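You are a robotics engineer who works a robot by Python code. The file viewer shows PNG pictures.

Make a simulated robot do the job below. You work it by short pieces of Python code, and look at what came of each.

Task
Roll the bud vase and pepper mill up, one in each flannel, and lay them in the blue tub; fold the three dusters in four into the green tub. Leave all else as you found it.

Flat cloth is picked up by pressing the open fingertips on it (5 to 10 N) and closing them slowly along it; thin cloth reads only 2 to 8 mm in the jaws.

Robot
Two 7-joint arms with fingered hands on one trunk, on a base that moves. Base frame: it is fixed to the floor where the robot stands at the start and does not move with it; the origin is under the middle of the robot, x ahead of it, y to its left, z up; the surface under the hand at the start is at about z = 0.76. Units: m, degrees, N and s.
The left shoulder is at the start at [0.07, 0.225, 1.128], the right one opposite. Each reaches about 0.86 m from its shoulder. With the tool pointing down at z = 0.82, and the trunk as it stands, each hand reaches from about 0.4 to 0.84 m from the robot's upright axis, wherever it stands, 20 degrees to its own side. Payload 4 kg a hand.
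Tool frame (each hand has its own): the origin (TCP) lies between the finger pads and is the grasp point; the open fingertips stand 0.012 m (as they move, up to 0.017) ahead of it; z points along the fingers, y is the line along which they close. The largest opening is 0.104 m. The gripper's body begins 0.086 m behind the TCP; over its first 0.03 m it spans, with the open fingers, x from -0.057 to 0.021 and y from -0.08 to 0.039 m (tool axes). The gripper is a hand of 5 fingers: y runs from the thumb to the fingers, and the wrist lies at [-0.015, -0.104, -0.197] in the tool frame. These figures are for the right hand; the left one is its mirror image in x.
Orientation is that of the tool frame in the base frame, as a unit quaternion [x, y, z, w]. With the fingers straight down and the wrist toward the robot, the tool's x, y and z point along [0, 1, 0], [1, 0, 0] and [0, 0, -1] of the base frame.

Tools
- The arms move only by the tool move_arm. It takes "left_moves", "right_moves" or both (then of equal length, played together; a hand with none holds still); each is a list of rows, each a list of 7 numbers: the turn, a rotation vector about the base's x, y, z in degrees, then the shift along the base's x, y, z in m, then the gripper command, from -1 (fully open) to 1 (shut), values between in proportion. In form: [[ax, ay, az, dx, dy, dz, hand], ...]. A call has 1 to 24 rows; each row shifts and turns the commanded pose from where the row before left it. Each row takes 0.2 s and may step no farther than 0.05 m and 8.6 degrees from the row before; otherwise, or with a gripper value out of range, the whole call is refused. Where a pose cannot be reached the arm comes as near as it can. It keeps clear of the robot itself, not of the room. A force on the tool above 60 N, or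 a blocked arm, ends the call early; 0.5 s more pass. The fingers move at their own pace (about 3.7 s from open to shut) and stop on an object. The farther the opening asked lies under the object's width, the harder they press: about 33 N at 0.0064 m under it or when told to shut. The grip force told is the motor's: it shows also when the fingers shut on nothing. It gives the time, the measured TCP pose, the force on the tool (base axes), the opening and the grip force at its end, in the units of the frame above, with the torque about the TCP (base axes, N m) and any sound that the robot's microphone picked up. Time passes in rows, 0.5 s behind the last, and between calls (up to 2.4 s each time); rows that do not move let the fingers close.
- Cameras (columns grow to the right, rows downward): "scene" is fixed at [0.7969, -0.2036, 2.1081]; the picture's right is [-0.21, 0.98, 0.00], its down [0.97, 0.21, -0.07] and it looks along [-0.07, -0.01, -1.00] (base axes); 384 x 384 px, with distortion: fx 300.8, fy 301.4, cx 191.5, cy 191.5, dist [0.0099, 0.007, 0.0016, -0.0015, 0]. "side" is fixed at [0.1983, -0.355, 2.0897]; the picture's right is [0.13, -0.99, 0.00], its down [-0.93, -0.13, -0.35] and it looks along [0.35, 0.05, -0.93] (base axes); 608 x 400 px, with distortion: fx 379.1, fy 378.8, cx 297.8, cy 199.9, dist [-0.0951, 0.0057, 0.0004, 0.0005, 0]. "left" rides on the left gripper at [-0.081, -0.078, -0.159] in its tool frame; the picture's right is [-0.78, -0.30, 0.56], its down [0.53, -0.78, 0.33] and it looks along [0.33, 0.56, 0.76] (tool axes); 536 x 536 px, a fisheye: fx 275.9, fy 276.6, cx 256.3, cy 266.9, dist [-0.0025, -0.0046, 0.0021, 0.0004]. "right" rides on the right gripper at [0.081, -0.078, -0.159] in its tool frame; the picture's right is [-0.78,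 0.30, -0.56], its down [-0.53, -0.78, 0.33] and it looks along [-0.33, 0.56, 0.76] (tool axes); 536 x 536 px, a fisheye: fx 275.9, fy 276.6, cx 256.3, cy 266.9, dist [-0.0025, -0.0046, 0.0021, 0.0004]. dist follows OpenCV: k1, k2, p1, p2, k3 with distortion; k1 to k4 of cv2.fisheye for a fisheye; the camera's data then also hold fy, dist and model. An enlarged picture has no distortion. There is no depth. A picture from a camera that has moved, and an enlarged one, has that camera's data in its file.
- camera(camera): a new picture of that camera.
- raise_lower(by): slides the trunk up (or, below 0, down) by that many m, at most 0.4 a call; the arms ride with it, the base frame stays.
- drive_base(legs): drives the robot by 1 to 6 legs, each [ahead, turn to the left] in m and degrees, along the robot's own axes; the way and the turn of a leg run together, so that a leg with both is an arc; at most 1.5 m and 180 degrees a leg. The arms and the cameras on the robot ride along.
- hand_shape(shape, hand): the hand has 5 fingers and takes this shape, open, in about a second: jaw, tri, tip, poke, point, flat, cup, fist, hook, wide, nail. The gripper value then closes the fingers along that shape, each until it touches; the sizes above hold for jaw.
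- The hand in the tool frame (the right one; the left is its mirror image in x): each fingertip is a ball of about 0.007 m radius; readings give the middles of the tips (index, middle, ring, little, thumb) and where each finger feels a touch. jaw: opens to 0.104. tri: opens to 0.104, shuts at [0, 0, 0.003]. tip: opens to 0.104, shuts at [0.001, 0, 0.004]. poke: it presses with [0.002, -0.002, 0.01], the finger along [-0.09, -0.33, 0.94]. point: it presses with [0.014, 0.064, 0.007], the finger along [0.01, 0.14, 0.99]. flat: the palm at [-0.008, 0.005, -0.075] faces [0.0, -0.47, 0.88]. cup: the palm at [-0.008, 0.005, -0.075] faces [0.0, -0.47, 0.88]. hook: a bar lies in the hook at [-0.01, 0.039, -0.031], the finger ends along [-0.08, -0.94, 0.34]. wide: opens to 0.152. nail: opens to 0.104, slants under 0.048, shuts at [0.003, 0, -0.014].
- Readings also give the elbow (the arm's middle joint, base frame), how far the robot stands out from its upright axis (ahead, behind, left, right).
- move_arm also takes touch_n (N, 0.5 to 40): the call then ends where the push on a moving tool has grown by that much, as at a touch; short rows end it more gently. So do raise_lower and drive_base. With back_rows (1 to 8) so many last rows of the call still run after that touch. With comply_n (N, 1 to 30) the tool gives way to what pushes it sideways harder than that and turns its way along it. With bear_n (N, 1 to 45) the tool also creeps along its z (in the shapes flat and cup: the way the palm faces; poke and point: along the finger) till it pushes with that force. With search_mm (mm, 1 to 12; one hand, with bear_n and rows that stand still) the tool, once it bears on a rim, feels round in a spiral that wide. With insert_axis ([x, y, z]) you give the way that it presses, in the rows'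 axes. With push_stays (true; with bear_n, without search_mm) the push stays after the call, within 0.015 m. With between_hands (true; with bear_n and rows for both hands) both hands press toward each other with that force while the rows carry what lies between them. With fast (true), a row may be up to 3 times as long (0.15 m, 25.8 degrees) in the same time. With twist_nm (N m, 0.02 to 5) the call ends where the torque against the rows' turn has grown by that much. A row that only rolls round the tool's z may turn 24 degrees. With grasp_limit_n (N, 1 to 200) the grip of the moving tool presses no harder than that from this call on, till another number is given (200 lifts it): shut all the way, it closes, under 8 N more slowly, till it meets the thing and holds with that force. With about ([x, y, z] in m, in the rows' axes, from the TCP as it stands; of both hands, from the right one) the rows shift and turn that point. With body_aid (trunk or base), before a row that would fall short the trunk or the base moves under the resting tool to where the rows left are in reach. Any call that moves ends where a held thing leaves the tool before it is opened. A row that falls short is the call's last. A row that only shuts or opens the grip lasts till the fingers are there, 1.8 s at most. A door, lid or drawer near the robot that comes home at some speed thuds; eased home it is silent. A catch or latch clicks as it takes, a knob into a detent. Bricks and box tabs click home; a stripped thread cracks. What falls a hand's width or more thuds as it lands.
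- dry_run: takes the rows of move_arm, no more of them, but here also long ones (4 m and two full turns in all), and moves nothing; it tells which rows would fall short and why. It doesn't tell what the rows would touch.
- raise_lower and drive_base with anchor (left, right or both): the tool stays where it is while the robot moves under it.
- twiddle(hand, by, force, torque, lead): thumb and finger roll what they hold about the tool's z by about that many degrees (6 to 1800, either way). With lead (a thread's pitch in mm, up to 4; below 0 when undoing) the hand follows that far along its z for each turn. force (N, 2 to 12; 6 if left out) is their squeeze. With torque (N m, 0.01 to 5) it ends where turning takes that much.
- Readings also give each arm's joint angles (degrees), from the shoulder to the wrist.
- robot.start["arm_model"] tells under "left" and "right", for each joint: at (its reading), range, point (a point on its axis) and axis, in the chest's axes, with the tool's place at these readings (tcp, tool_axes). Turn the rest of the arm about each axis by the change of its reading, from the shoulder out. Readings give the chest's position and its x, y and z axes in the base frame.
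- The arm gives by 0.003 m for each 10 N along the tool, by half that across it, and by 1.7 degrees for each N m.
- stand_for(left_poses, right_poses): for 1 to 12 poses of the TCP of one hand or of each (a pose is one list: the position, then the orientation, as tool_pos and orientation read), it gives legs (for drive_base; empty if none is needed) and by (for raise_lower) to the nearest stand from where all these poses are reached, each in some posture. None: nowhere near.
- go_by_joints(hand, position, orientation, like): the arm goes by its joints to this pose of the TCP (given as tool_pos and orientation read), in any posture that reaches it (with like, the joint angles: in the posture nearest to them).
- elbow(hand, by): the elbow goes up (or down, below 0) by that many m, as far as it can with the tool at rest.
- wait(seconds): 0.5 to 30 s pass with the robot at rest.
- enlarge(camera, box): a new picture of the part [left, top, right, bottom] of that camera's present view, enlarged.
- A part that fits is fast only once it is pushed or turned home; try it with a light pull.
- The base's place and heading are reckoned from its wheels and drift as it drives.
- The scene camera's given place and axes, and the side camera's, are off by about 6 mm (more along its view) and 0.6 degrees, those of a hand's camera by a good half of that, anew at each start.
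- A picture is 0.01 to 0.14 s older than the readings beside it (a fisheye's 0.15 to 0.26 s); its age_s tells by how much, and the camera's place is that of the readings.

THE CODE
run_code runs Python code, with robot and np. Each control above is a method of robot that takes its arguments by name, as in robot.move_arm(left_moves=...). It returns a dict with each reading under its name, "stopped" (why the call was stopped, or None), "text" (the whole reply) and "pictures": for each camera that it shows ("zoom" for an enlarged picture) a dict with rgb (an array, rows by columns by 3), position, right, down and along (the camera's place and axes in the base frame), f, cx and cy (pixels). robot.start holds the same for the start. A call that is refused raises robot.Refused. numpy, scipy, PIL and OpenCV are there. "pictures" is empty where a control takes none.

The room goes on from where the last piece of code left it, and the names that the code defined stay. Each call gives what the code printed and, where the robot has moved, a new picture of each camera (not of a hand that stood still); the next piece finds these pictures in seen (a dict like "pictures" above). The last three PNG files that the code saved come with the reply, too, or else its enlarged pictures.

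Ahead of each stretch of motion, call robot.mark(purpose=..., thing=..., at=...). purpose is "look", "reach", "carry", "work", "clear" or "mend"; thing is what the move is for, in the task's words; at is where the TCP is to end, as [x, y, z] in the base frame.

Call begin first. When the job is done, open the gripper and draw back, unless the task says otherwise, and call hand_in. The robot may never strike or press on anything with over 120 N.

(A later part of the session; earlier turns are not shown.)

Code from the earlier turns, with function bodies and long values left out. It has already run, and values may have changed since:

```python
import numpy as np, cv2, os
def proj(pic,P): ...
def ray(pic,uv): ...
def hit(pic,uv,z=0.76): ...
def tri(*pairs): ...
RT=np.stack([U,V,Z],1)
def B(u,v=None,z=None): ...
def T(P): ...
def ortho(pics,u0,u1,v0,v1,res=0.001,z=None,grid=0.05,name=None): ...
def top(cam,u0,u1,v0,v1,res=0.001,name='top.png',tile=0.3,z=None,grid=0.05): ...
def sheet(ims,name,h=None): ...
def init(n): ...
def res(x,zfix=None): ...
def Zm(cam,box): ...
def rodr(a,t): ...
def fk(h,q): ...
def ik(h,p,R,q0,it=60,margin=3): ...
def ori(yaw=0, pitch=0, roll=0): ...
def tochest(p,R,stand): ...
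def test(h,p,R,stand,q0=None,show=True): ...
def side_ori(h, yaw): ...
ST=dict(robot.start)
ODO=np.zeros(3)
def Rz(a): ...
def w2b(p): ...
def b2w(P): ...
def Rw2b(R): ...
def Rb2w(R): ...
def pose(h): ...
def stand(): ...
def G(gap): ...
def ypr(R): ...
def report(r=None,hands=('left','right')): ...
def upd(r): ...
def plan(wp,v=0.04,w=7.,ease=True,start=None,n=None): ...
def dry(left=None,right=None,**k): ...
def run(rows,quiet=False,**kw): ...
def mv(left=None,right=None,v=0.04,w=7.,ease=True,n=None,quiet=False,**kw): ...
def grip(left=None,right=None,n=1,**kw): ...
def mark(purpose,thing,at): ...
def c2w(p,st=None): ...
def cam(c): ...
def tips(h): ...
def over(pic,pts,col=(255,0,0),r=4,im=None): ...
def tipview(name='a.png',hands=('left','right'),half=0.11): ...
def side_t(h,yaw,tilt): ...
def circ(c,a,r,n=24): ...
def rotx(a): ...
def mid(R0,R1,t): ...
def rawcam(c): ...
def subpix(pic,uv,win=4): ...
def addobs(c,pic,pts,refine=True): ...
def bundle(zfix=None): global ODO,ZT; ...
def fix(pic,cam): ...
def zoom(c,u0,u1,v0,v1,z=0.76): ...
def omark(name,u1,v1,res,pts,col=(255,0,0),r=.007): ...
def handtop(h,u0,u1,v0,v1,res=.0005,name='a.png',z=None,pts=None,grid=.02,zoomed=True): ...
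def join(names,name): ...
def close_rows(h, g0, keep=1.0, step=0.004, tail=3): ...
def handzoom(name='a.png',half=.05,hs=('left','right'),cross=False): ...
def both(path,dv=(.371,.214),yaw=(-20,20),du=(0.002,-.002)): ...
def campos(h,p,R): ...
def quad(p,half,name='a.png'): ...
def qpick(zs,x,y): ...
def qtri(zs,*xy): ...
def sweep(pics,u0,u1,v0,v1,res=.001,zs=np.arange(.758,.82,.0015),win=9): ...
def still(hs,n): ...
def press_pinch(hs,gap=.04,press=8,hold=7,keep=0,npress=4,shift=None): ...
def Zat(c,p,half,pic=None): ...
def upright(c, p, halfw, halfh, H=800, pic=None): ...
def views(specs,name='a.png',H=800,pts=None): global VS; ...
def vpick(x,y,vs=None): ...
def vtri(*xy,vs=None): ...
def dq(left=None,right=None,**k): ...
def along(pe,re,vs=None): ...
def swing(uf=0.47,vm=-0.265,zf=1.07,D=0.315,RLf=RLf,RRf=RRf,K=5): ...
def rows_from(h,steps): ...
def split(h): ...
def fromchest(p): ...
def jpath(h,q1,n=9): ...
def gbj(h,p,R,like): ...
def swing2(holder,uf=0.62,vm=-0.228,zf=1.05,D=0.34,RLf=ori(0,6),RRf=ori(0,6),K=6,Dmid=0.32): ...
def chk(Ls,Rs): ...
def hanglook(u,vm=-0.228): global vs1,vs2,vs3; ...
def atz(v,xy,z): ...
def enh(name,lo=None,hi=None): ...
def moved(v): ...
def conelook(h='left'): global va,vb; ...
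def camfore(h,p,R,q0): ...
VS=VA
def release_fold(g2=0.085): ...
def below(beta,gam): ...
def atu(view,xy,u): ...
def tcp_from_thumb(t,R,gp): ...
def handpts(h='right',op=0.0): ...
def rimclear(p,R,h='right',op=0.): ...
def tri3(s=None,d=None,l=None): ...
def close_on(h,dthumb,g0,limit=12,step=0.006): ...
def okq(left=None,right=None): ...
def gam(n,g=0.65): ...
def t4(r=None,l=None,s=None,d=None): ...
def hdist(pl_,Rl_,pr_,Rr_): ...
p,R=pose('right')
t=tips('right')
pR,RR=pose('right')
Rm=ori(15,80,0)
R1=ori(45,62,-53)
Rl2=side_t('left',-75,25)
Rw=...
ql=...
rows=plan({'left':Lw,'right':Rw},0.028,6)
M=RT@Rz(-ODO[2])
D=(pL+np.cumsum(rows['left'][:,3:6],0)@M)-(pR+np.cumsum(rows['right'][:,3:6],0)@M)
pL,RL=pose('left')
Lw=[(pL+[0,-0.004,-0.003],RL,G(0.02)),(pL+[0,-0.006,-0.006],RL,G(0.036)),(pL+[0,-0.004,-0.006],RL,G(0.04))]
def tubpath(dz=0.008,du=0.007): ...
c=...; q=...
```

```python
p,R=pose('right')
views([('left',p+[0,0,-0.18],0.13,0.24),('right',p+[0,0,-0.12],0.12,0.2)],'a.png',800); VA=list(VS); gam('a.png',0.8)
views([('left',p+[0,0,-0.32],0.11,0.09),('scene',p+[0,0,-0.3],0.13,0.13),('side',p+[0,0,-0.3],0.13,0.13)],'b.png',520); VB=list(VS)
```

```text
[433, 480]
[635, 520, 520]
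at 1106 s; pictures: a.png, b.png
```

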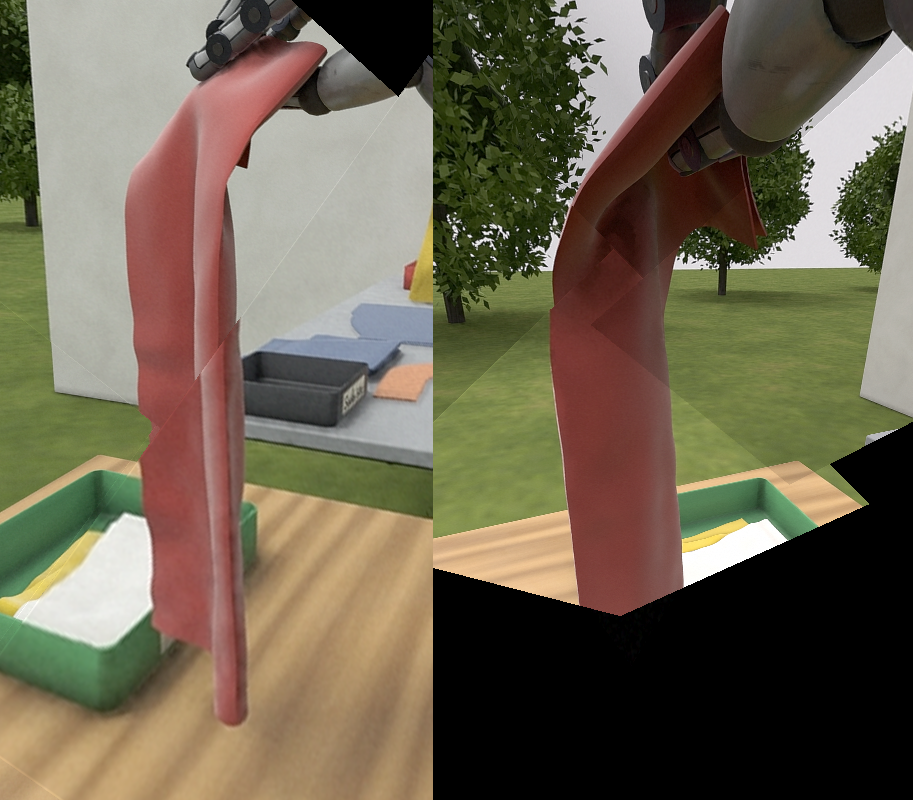

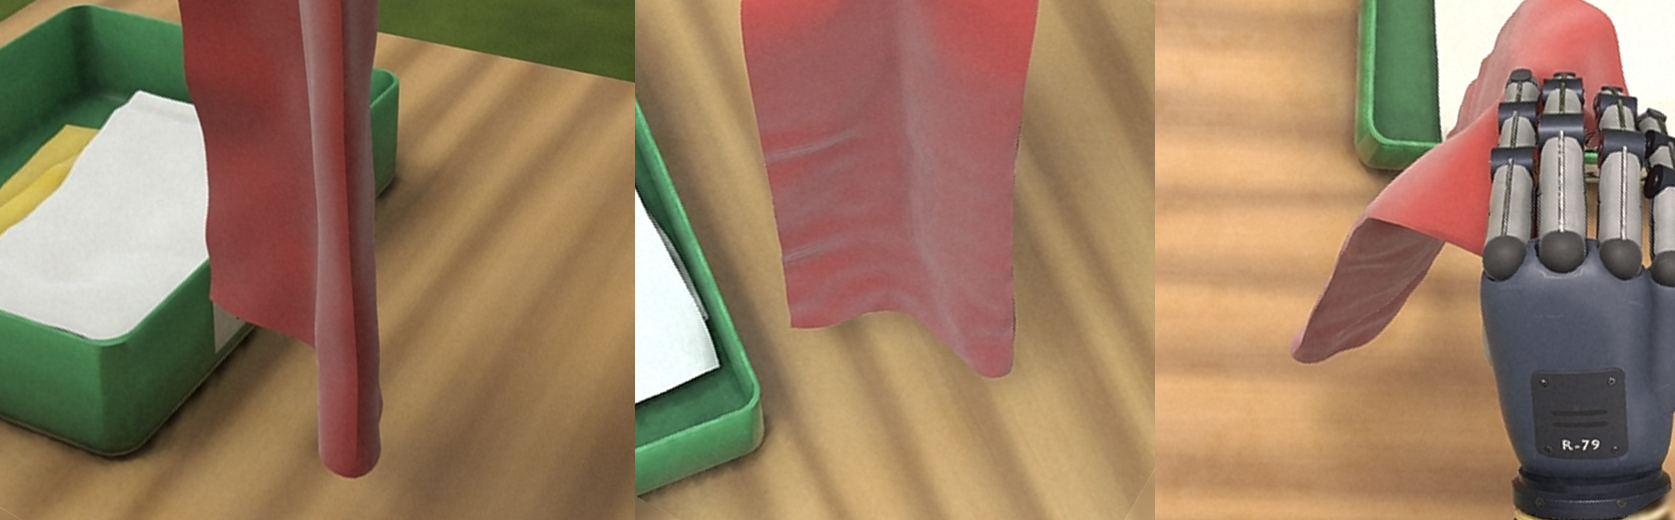

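```python
print('closed',end=''); Tc=vtri((350,477),(635+360,376),vs=VB[:2]); vtri((360,376),(520+142,360),vs=VB[1:])
print('open',end=''); To=vtri((211,300),(635+157,327),vs=VB[:2])
print('mid'); along([(260,322),(300,342)],[(635+157,327),(635+210,320),(635+250,312),(635+290,325),(635+330,362)],vs=VB[:2])
w_=To-Tc; print(np.linalg.norm(w_),np.degrees(np.arctan2(w_[1],w_[0])),(To+Tc)/2-p)
print('held far corner'); vtri((247,167),(433+757-433,247),vs=VA)
print('held closed corner'); vtri((326,48),(725,8),vs=VA)
print(p,tips('right')[[0,4]])
top('scene',0.6,0.88,-0.74,-0.40,res=0.0005,name='a.png',z=0.785); top('side',0.6,0.88,-0.74,-0.40,res=0.0005,name='b.png',z=0.785)
```

```text
closed[ 0.5302 -0.3896  0.8291] [0.0021 0.0021]
[ 0.5274 -0.3917  0.8148] [0.002 0.002]
open[ 0.6174 -0.4538  0.8342] [0.0002 0.0002]
mid
(260, 322) [ 0.5912 -0.4448  0.838 ] [0.0001 0.0001]
(300, 342) [ 0.5583 -0.4131  0.8608] [0.0001 0.0001]
0.10838353854388753 -36.42017516631412 [ 0.0085  0.0181 -0.3645]
held far corner
[ 0.5663 -0.4835  1.1483] [0.0007 0.0007]
held closed corner
[ 0.5027 -0.4298  1.2014] [0.0008 0.0008]
[ 0.5653 -0.4398  1.1961] [[ 0.5704 -0.4334  1.1975]
 [ 0.5663 -0.4417  1.187 ]]
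at 1106 s; pictures: a.png, b.png
```

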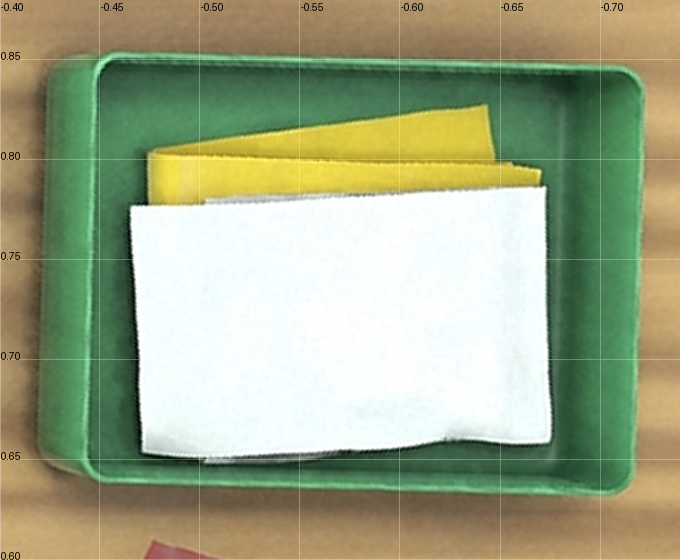

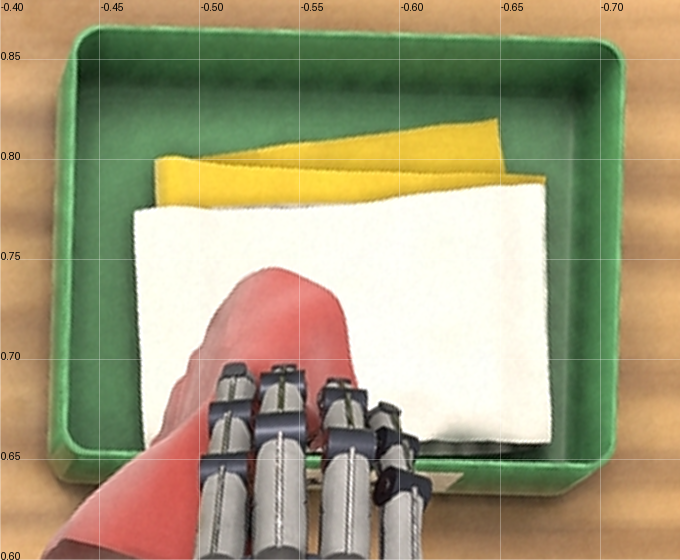

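```python
p,R=pose('right')
print('closed corner tool',(R.T@(np.array((0.5027,-0.4298,1.2014))-p)).round(3),'far',(R.T@(np.array((0.5663,-0.4835,1.1483))-p)).round(3))
wt=np.array((-0.5,0,0.866)); mt=np.array((0.866,0,0.5))
def azel(v): return int(round(np.degrees(np.arctan2(v[1],v[0])))),int(round(np.degrees(np.arcsin(v[2]))))
for o in [(43.5,67.9,-44.3),(79.5,68,-44.3),(80,62,-50),(84,55,-50),(88,45,-52),(88,28,-56),(90,10,-55),(90,-2,-54),(90,-12,-50),(90,-20,-45),(108,-30,-42),(90,-20,-52),(100,-30,-48)]:
    Ro=ori(*o); print(o,'width',azel(Ro@wt),'main',(Ro@mt).round(2))
```

```text
closed corner tool [ 0.01  -0.01  -0.062] far [-0.03  -0.055  0.016]
(43.5, 67.9, -44.3) width (-32, -6) main [ 0.46  0.81 -0.36]
(79.5, 68, -44.3) width (4, -6) main [-0.1   0.93 -0.36]
(80, 62, -50) width (-1, -5) main [-0.02  0.89 -0.46]
(84, 55, -50) width (2, -6) main [-0.09  0.82 -0.56]
(88, 45, -52) width (4, -6) main [-0.11  0.7  -0.7 ]
(88, 28, -56) width (0, -4) main [-0.05  0.47 -0.88]
(90, 10, -55) width (1, -5) main [-0.09  0.17 -0.98]
(90, -2, -54) width (0, -6) main [-0.1  -0.03 -0.99]
(90, -12, -50) width (-2, -10) main [-0.17 -0.2  -0.96]
(90, -20, -45) width (-5, -14) main [-0.26 -0.33 -0.91]
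(108, -30, -42) width (9, -16) main [-0.15 -0.55 -0.82]
(90, -20, -52) width (-3, -8) main [-0.14 -0.34 -0.93]
(100, -30, -48) width (4, -10) main [-0.12 -0.52 -0.85]
at 1106 s; pictures: none, as the robot has not moved
```

```python
def rimclear(p,R,h='right',op=0.):
    W=np.array(p)+handpts(h,op)@R.T
    C=[(0.644,-0.427),(0.849,-0.433),(0.842,-0.696),(0.637,-0.69)]
    def seg(a,b):
        a=np.array(a);b=np.array(b);d=b-a;t=np.clip((W[:,:2]-a)@d/(d@d),0,1); hd=np.linalg.norm(W[:,:2]-a-t[:,None]*d,axis=1)
        return np.hypot(hd,np.maximum(W[:,2]-0.83,0)).min()
    return round(min(seg(C[i],C[(i+1)%4]) for i in range(4)),3), round(W[:,2].min(),3), campos(h,np.array(p),R).round(3)
p,R=pose('right'); R0=ori(80,64,-48)
W=[(np.array((0.578,-0.448,1.235)),mid(R,R0,0.25),None),(np.array((0.655,-0.48,1.248)),mid(R,R0,0.7),None),(np.array((0.727,-0.497,1.232)),R0,None),(np.array((0.733,-0.499,1.167)),R0,None)]
W2=[((0.733,-0.505,1.146),ori(80,64,-48)),((0.733,-0.555,1.12),ori(84,58,-51)),((0.733,-0.62,1.06),ori(87,46,-54)),((0.733,-0.688,0.975),ori(88,28,-57)),((0.733,-0.685,0.96),ori(90,10,-57)),((0.725,-0.632,0.93),ori(90,-2,-54)),((0.718,-0.582,0.894),ori(90,-12,-50)),((0.714,-0.548,0.861),ori(90,-20,-47)),((0.716,-0.515,0.84),ori(104,-30,-44))]
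W2=[(np.array(a),b,None) for a,b in W2]
q=np.array(ST['right_joint angles'])
for a,b,_ in W+W2:
    c=camfore('right',a,b,q); q=c[1]; print(a.round(3),c,rimclear(a,b)[:2])
if dq(None,W+W2):
    mark('carry','red duster',W[-1][0])
    r=mv(right=W,v=0.016,w=4)
```

```text
[ 0.578 -0.448  1.235] (0.106, array([  67.,   60.,  -72.,  135.,  152.,   58., -103.]), 0.0) (np.float64(0.388), np.float64(1.154))
[ 0.655 -0.48   1.248] (0.106, array([ 82.,  65., -83., 113., 131.,  25., -66.]), 0.0) (np.float64(0.381), np.float64(1.17))
[ 0.727 -0.497  1.232] (0.106, array([ 78.,  57., -77.,  87.,  52.,  18.,  13.]), 0.0) (np.float64(0.343), np.float64(1.158))
[ 0.733 -0.499  1.167] (0.106, array([ 67.,  54., -72.,  83.,  46.,  23.,  12.]), 0.0) (np.float64(0.279), np.float64(1.093))
[ 0.733 -0.505  1.146] (0.106, array([ 63.,  53., -68.,  81.,  42.,  25.,  14.]), 0.0) (np.float64(0.259), np.float64(1.072))
[ 0.733 -0.555  1.12 ] (0.106, array([ 64.,  56., -72.,  75.,  28.,  33.,  26.]), 0.0) (np.float64(0.243), np.float64(1.059))
[ 0.733 -0.62   1.06 ] (0.106, array([ 62.,  57., -72.,  62.,  12.,  44.,  31.]), 0.0) (np.float64(0.203), np.float64(1.029))
[ 0.733 -0.688  0.975] (0.106, array([ 59.,  53., -70.,  47.,  -4.,  52.,  25.]), 0.0) (np.float64(0.117), np.float64(0.947))
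[ 0.733 -0.685  0.96 ] (0.106, array([ 62.,  55., -72.,  54., -23.,  44.,  29.]), 0.0) (np.float64(0.105), np.float64(0.935))
[ 0.725 -0.632  0.93 ] (0.106, array([ 64.,  55., -77.,  68., -45.,  30.,  46.]), 0.0) (np.float64(0.089), np.float64(0.907))
[ 0.718 -0.582  0.894] (0.106, array([ 67.,  50., -85.,  73., -77.,  25.,  77.]), 0.0) (np.float64(0.071), np.float64(0.869))
[ 0.714 -0.548  0.861] (0.106, array([  64.,   44.,  -83.,   74., -104.,   30.,   98.]), 0.0) (np.float64(0.037), np.float64(0.835))
[ 0.716 -0.515  0.84 ] (0.105, array([  64.,   37.,  -83.,   68., -103.,   38.,   83.]), 0.0) (np.float64(0.011), np.float64(0.814))
25 rows: every row is in reach
right p [ 0.7336 -0.4994  1.1671] ypr [ 79.7  64.  -47.8] F [-0.6  1.1  0.3] gap 0.0000 gf 12.4 q [  43.   39.  -27.   83.  141.  -22. -104.] elb [ 0.28 -0.73  1.05]
  > right joints allow a turn about the tool's z of: [70.0, -290.0]
at 1111 s; pictures: scene, right, side
```

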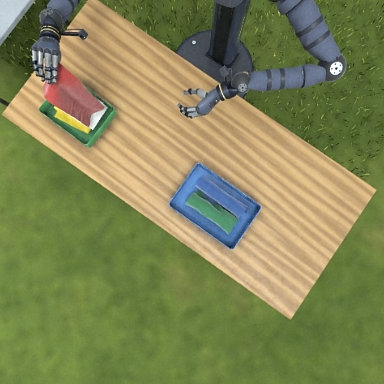

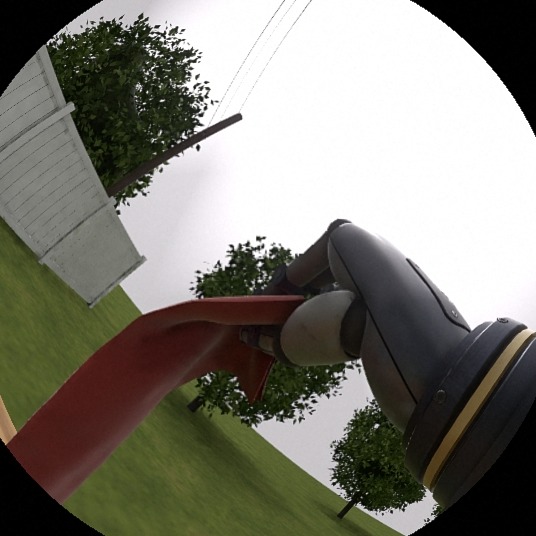

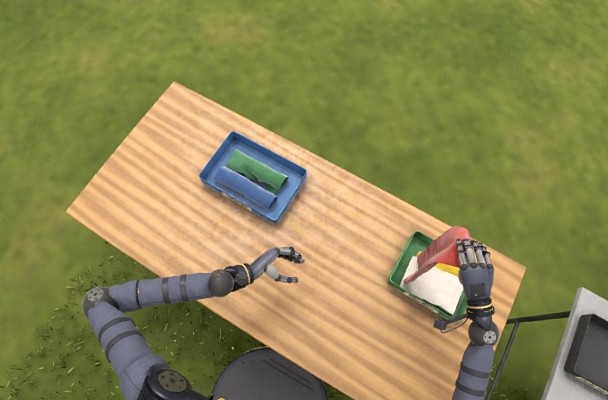

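```python
c=np.array((0.73,-0.48,0.81))
views([('left',c,0.11,0.08),('scene',c,0.11,0.11),('side',c,0.11,0.11)],'b.png',520); VB=list(VS)
views([('left',(0.73,-0.49,0.98),0.14,0.24),('right',(0.73,-0.49,1.04),0.12,0.2)],'a.png',700); VA=list(VS)
```

```text
[715, 520, 520]
[408, 419]
at 1114 s; pictures: b.png, a.png
```

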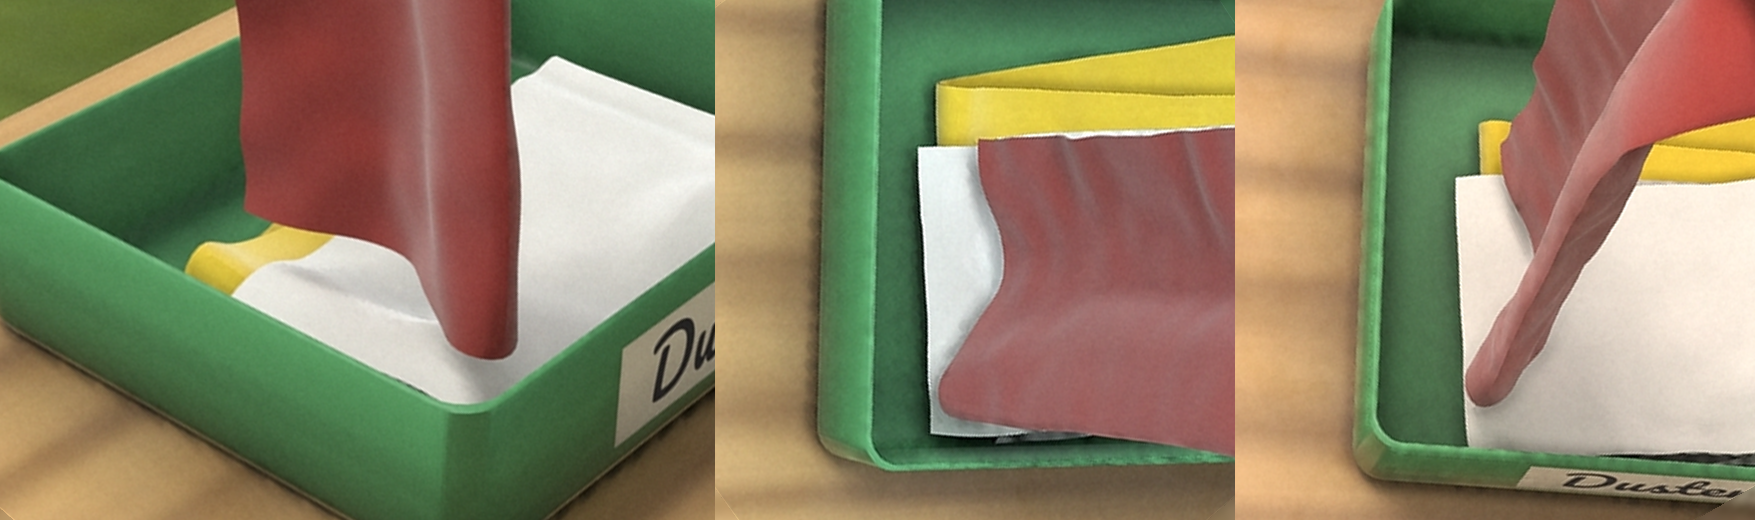

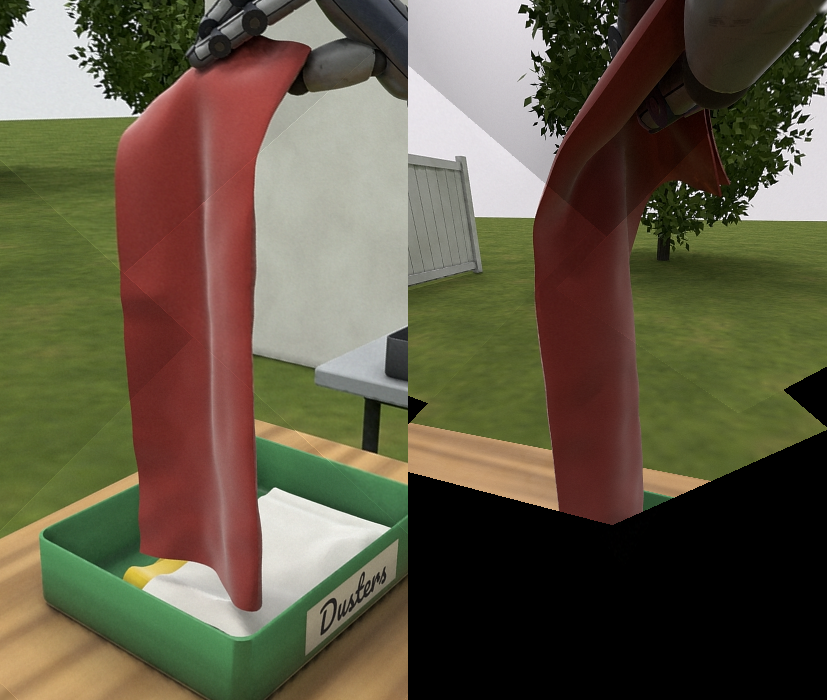

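```python
Tc=vtri((483,358),(715+229,400),vs=VB[:2]); vtri((229,400),(520+250,403),vs=VB[1:])
To=vtri((245,210),(715+264,141),vs=VB[:2]); vtri((264,141),(520+266,148),vs=VB[1:])
w_=To-Tc; print(np.linalg.norm(w_),np.degrees(np.arctan2(w_[1],w_[0])),(To+Tc)/2)
along([(330,232),(400,255)],[(715+264,141),(715+268,180),(715+285,230),(715+287,280),(715+260,325),(715+230,370)],vs=VB[:2])
print('white left edge'); vtri((203,148),(520+221,177),vs=VB[1:]); vtri((216,433),(520+232,443),vs=VB[1:])
print(okq(None,W2))
q=np.array(ST['right_joint angles'])
for a,b,_ in W2:
    c=camfore('right',a,b,q); q=c[1]; print(a.round(3),c)
```

```text
[ 0.6708 -0.4669  0.807 ] [0.0003 0.0003]
[ 0.6703 -0.4769  0.7911] [0.0029 0.0029]
[ 0.7801 -0.4833  0.807 ] [0.0002 0.0002]
[ 0.7802 -0.4827  0.8093] [0.0003 0.0003]
0.11056728803327176 -8.534278392343685 [ 0.7254 -0.4751  0.807 ]
(330, 232) [ 0.7499 -0.4902  0.8073] [0. 0.]
(400, 255) [ 0.7246 -0.4941  0.807 ] [0.0001 0.0001]
white left edge
[ 0.7768 -0.4683  0.7781] [0.0004 0.0004]
[ 0.6549 -0.4715  0.7861] [0.0012 0.0012]
(True, '18 rows: every row is in reach')
[ 0.733 -0.505  1.146] (0.102, array([ 36.,  19.,   2.,  81., 102., -42., -88.]), 0.0)
[ 0.733 -0.555  1.12 ] (0.091, array([ 37.,  17.,  13.,  75.,  97., -57., -95.]), 0.0)
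[ 0.733 -0.62   1.06 ] (0.083, array([  39.,   22.,   17.,   62.,   96.,  -69., -109.]), 0.0)
[ 0.733 -0.688  0.975] (0.094, array([  42.,   28.,   16.,   47.,   92.,  -74., -131.]), 0.0)
[ 0.733 -0.685  0.96 ] (0.097, array([  40.,   32.,    4.,   54.,   87.,  -69., -133.]), 0.0)
[ 0.725 -0.632  0.93 ] (0.099, array([  36.,   34.,  -11.,   67.,   80.,  -59., -121.]), 0.0)
[ 0.718 -0.582  0.894] (0.1, array([  38.,   36.,  -28.,   73.,   70.,  -52., -106.]), 0.0)
[ 0.714 -0.548  0.861] (0.099, array([ 42.,  35., -42.,  74.,  59., -49., -94.]), 0.0)
[ 0.716 -0.515  0.84 ] (0.1, array([  50.,   33.,  -55.,   68.,   63.,  -50., -104.]), 0.0)
at 1114 s; pictures: scene, side
```

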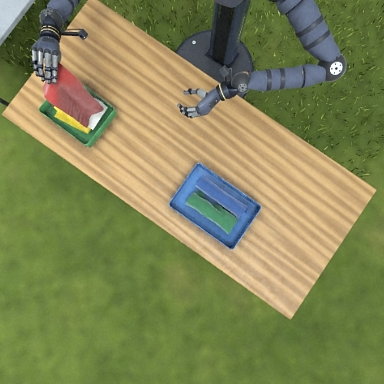

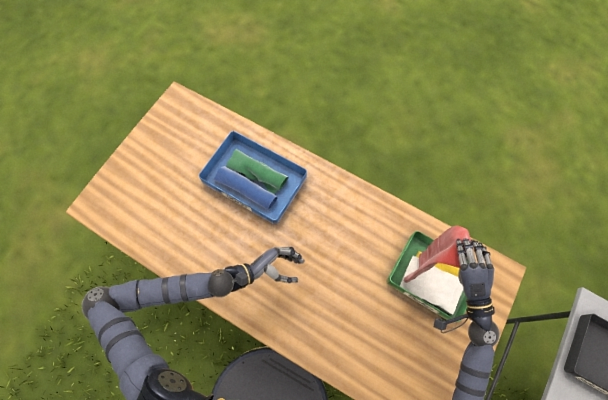

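```python
W=[((0.732,-0.497,1.152),ori(86,64,-48)),((0.732,-0.502,1.141),ori(87,63,-49)),((0.732,-0.537,1.129),ori(87,61,-50)),((0.732,-0.576,1.103),ori(87,56,-52)),((0.732,-0.637,1.052),ori(88,46,-54))]
W=[(np.array(a),b,None) for a,b in W]
if dq(None,W):
    mark('work','red duster',W[-1][0])
    r=mv(right=W,v=0.012,w=3)
    top('scene',0.6,0.88,-0.74,-0.40,res=0.0005,name='a.png',z=0.785); top('side',0.6,0.88,-0.74,-0.40,res=0.0005,name='b.png',z=0.785)
    views([('left',(0.73,-0.55,0.90),0.16,0.17)],'c.png',700); VA=list(VS)
```

```text
7 rows: every row is in reach
right p [ 0.731  -0.6369  1.0513] ypr [ 88.1  46.3 -53.9] F [-0.5  2.1  0.2] gap 0.0000 gf 11.5 q [  41.   41.  -18.   57.  137.  -55. -122.] elb [ 0.27 -0.74  1.05]
  > right joints allow a turn about the tool's z of: [100.0, -90.0]
[658]
at 1119 s; pictures: scene, right, side, a.png, b.png, c.png
```

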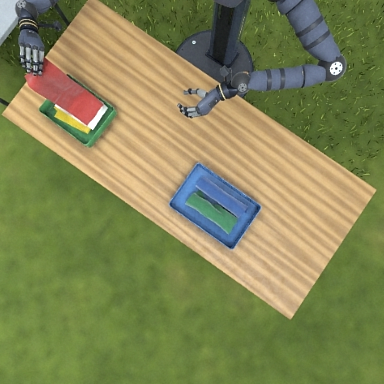

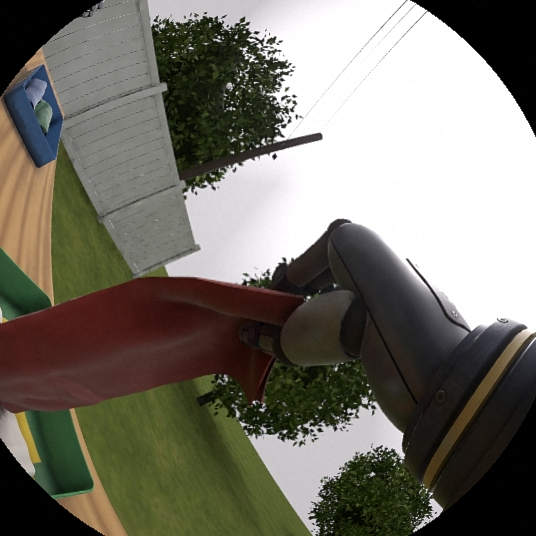

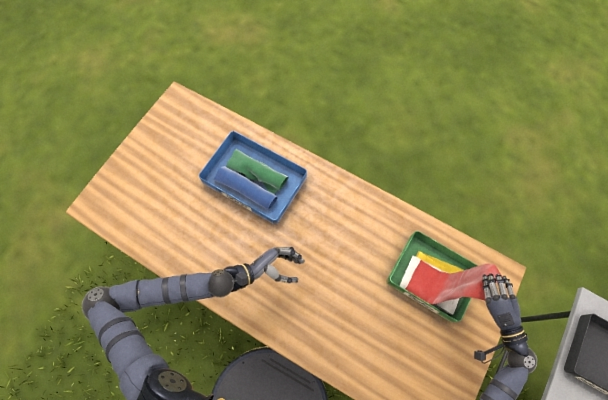

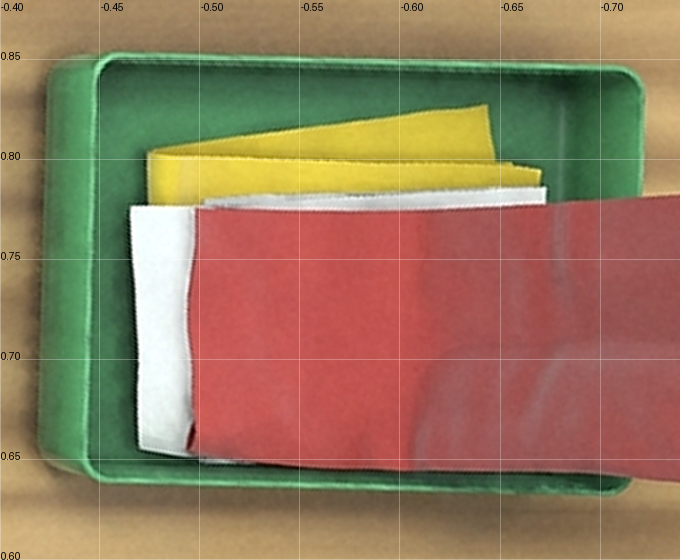

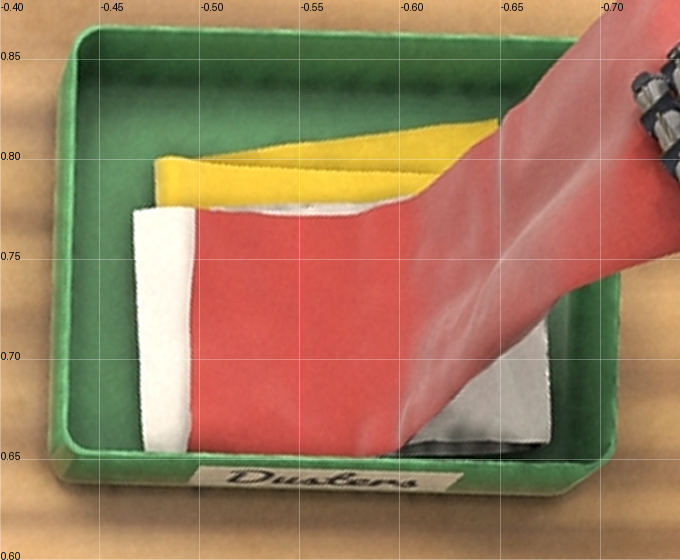

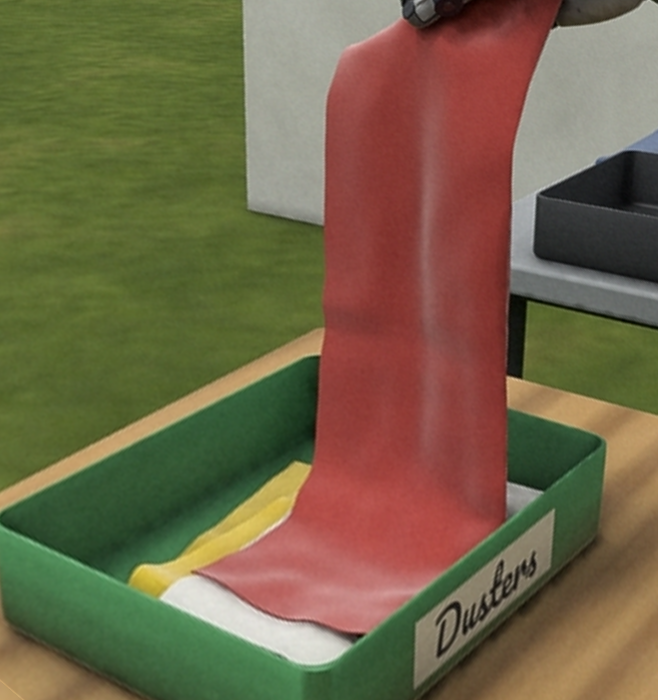

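```python
W=[((0.738,-0.672,1.005),ori(88,34,-56)),((0.742,-0.680,0.972),ori(89,18,-57)),((0.740,-0.637,0.949),ori(90,2,-56)),((0.733,-0.594,0.914),ori(90,-12,-52)),((0.727,-0.562,0.876),ori(94,-22,-48))]
W=[(np.array(a),b,None) for a,b in W]
print([rimclear(a,b)[:2] for a,b,_ in W])
if dq(None,W):
    mark('work','red duster',W[-1][0])
    r=mv(right=W,v=0.014,w=4)
    top('scene',0.6,0.88,-0.74,-0.40,res=0.0005,name='a.png',z=0.79); top('side',0.6,0.88,-0.74,-0.40,res=0.0005,name='b.png',z=0.79)
    views([('left',(0.72,-0.57,0.84),0.13,0.10),('right',(0.72,-0.58,0.83),0.11,0.10)],'c.png',600); VA=list(VS)
```

```text
[(np.float64(0.149), np.float64(0.977)), (np.float64(0.115), np.float64(0.945)), (np.float64(0.104), np.float64(0.926)), (np.float64(0.094), np.float64(0.889)), (np.float64(0.053), np.float64(0.85))]
12 rows: every row is in reach
right p [ 0.7263 -0.5614  0.8759] ypr [ 94.  -22.3 -48.1] F [2.2 0.8 0.4] gap 0.0000 gf 11.6 q [ 53.  40. -59.  70.  73. -43. -99.] elb [ 0.31 -0.73  1.08]
  > right joints allow a turn about the tool's z of: [100.0, -180.0]
[780, 660]
at 1124 s; pictures: scene, right, side, a.png, b.png, c.png
```

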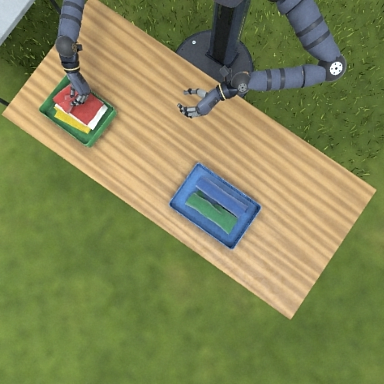

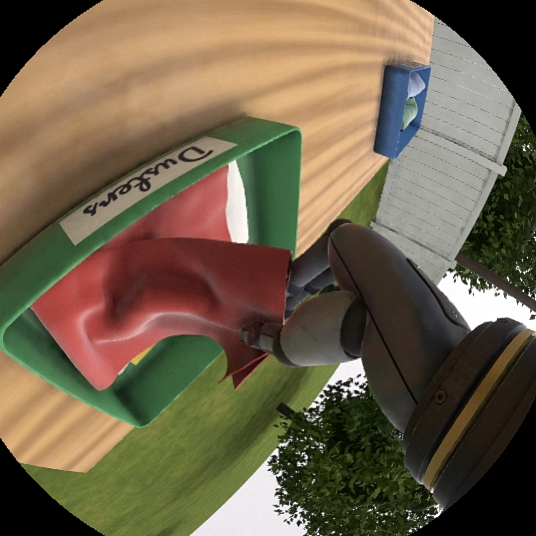

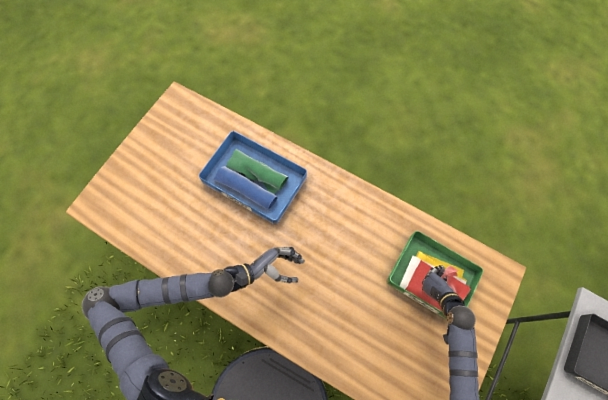

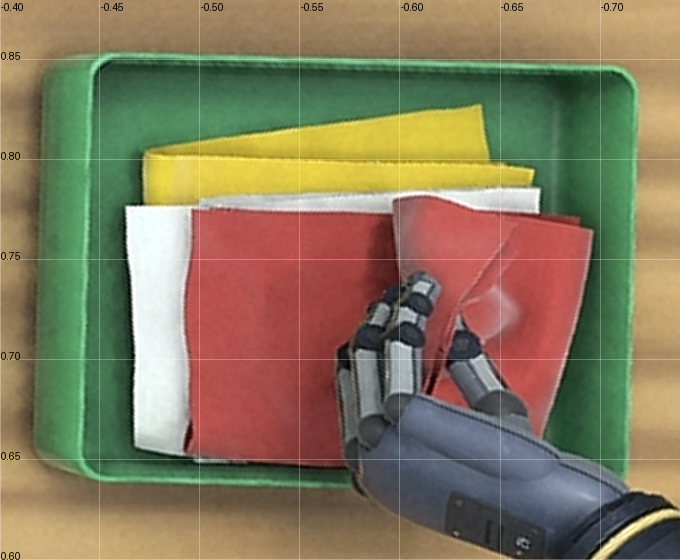

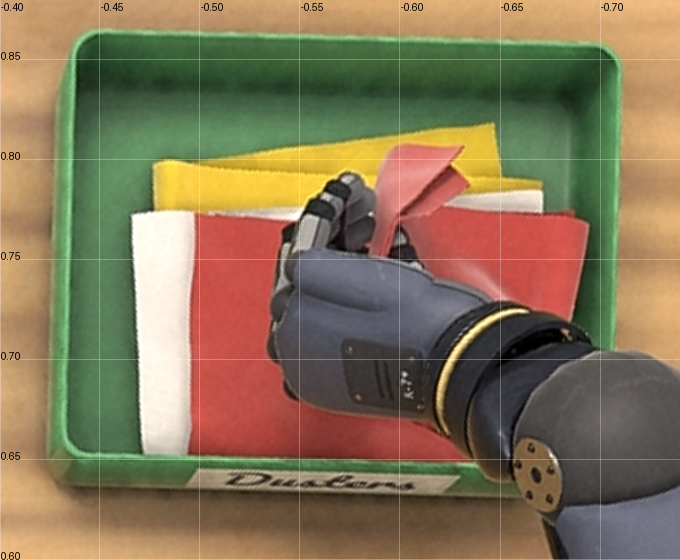

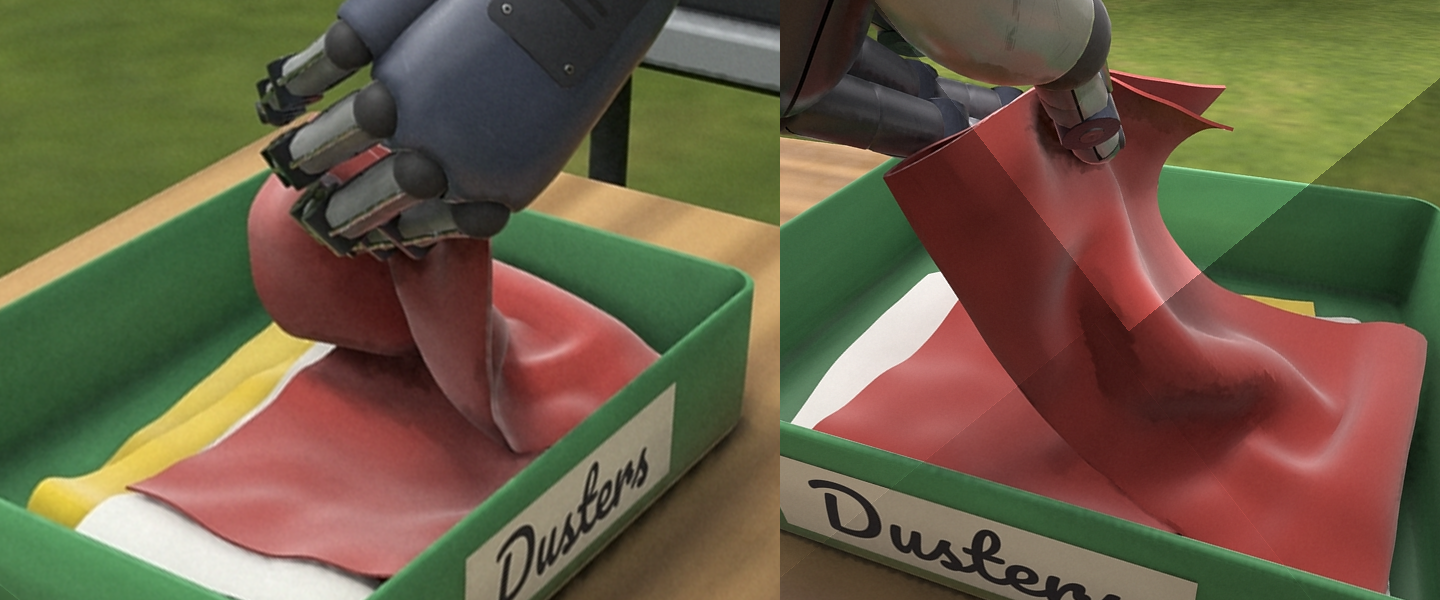

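```python
W=[((0.719,-0.542,0.859),ori(101,-26,-46)),((0.713,-0.524,0.844),ori(108,-30,-43))]
W=[(np.array(a),b,None) for a,b in W]
print([rimclear(a,b)[:2] for a,b,_ in W], rimclear(*W[-1][:2],op=0.026)[:2])
if dq(None,W):
    mark('work','red duster',W[-1][0])
    r=mv(right=W,v=0.010,w=4)
    top('scene',0.6,0.88,-0.74,-0.40,res=0.0005,name='a.png',z=0.79); top('side',0.6,0.88,-0.74,-0.40,res=0.0005,name='b.png',z=0.79)
    views([('left',(0.72,-0.55,0.83),0.12,0.09),('right',(0.72,-0.57,0.82),0.11,0.09)],'c.png',600); VA=list(VS)
```

```text
[(np.float64(0.031), np.float64(0.833)), (np.float64(0.012), np.float64(0.818))] (np.float64(0.007), np.float64(0.811))
4 rows: every row is in reach
right p [ 0.7141 -0.5247  0.8443] ypr [107.7 -30.  -43.3] F [1.8 1.5 0.2] gap 0.0000 gf 12.0 q [  55.   36.  -63.   68.   72.  -48. -108.] elb [ 0.32 -0.71  1.07]
  > right joints allow a turn about the tool's z of: [120.0, -170.0]
[800, 733]
at 1126 s; pictures: scene, right, side, a.png, b.png, c.png
```

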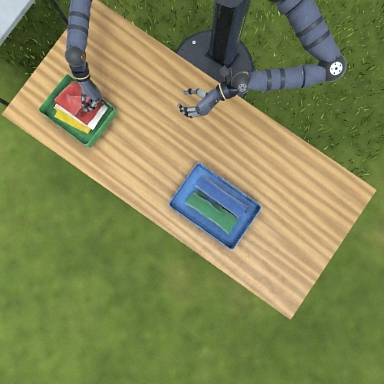

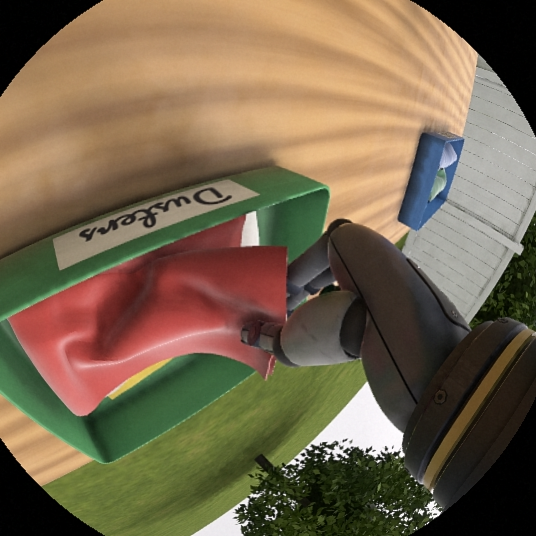

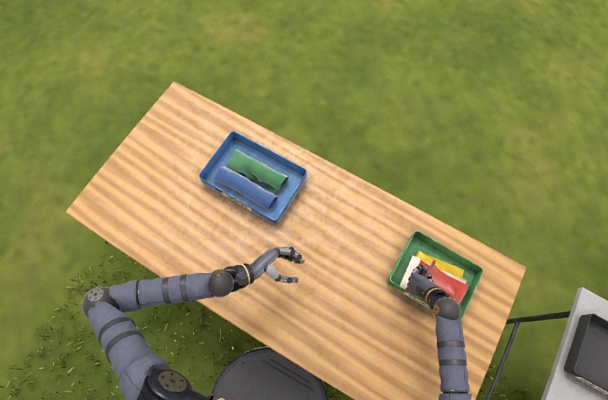

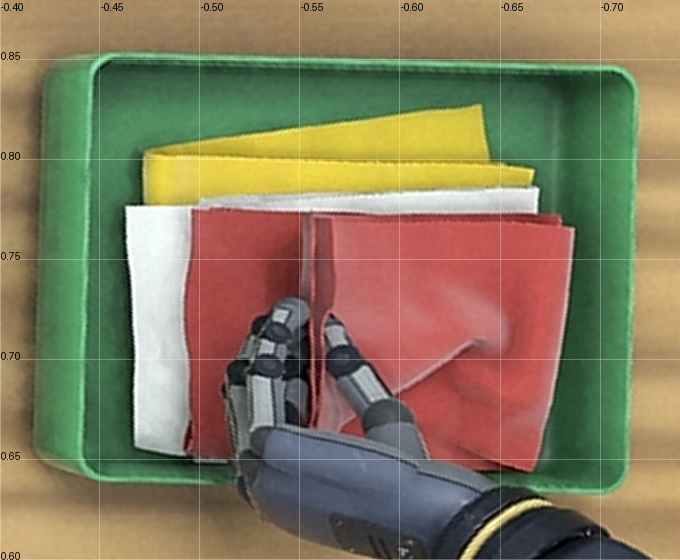

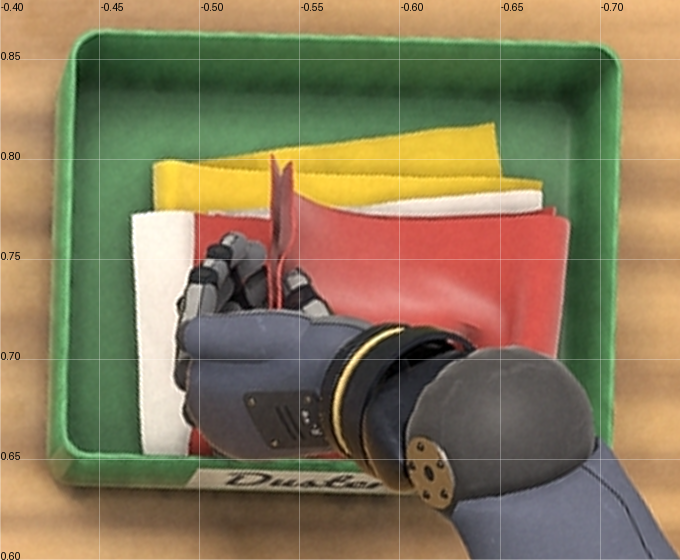

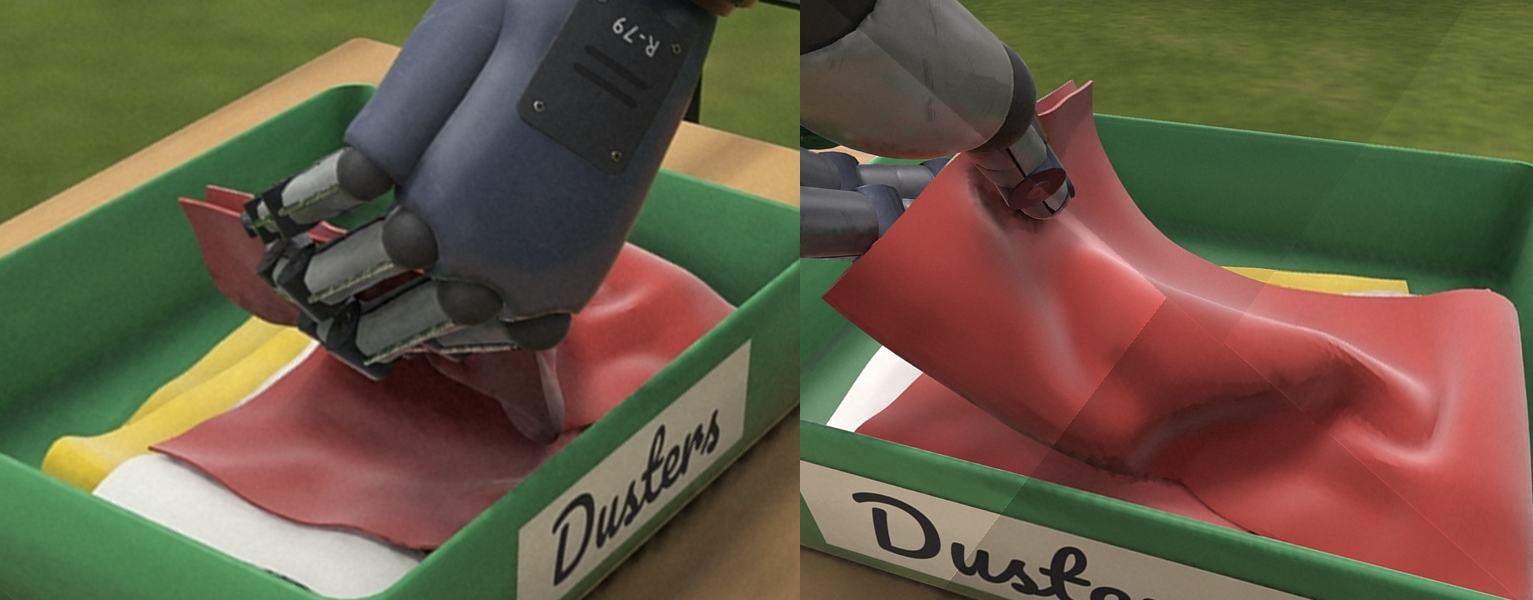

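```python
views([('right',(0.71,-0.665,0.80),0.09,0.05),('scene',(0.71,-0.62,0.80),0.10,0.10)],'a.png',600); VB=list(VS)
print('held far',end=''); vtri((179,199),(800+1092-800,81),vs=VA); vtri((207,187),(800+1073-800,81),vs=VA)
p,R=pose('right'); print(tips('right'))
for z in (0.83,0.84,0.85,0.86): print(atz(VA[1],(823-800,298),z).round(3),end=' ')
```

```text
[1080, 600]
held far[ 0.7833 -0.5241  0.8593] [0.003 0.003]
[ 0.7709 -0.5231  0.865 ] [0.001 0.001]
[[ 0.7122 -0.524   0.8352]
 [ 0.7233 -0.5171  0.8451]
 [ 0.7305 -0.5093  0.8605]
 [ 0.7294 -0.498   0.8761]
 [ 0.7187 -0.5326  0.846 ]]
[ 0.682 -0.483  0.83 ] [ 0.671 -0.495  0.84 ] [ 0.66  -0.508  0.85 ] [ 0.649 -0.52   0.86 ]
at 1126 s; pictures: a.png
```

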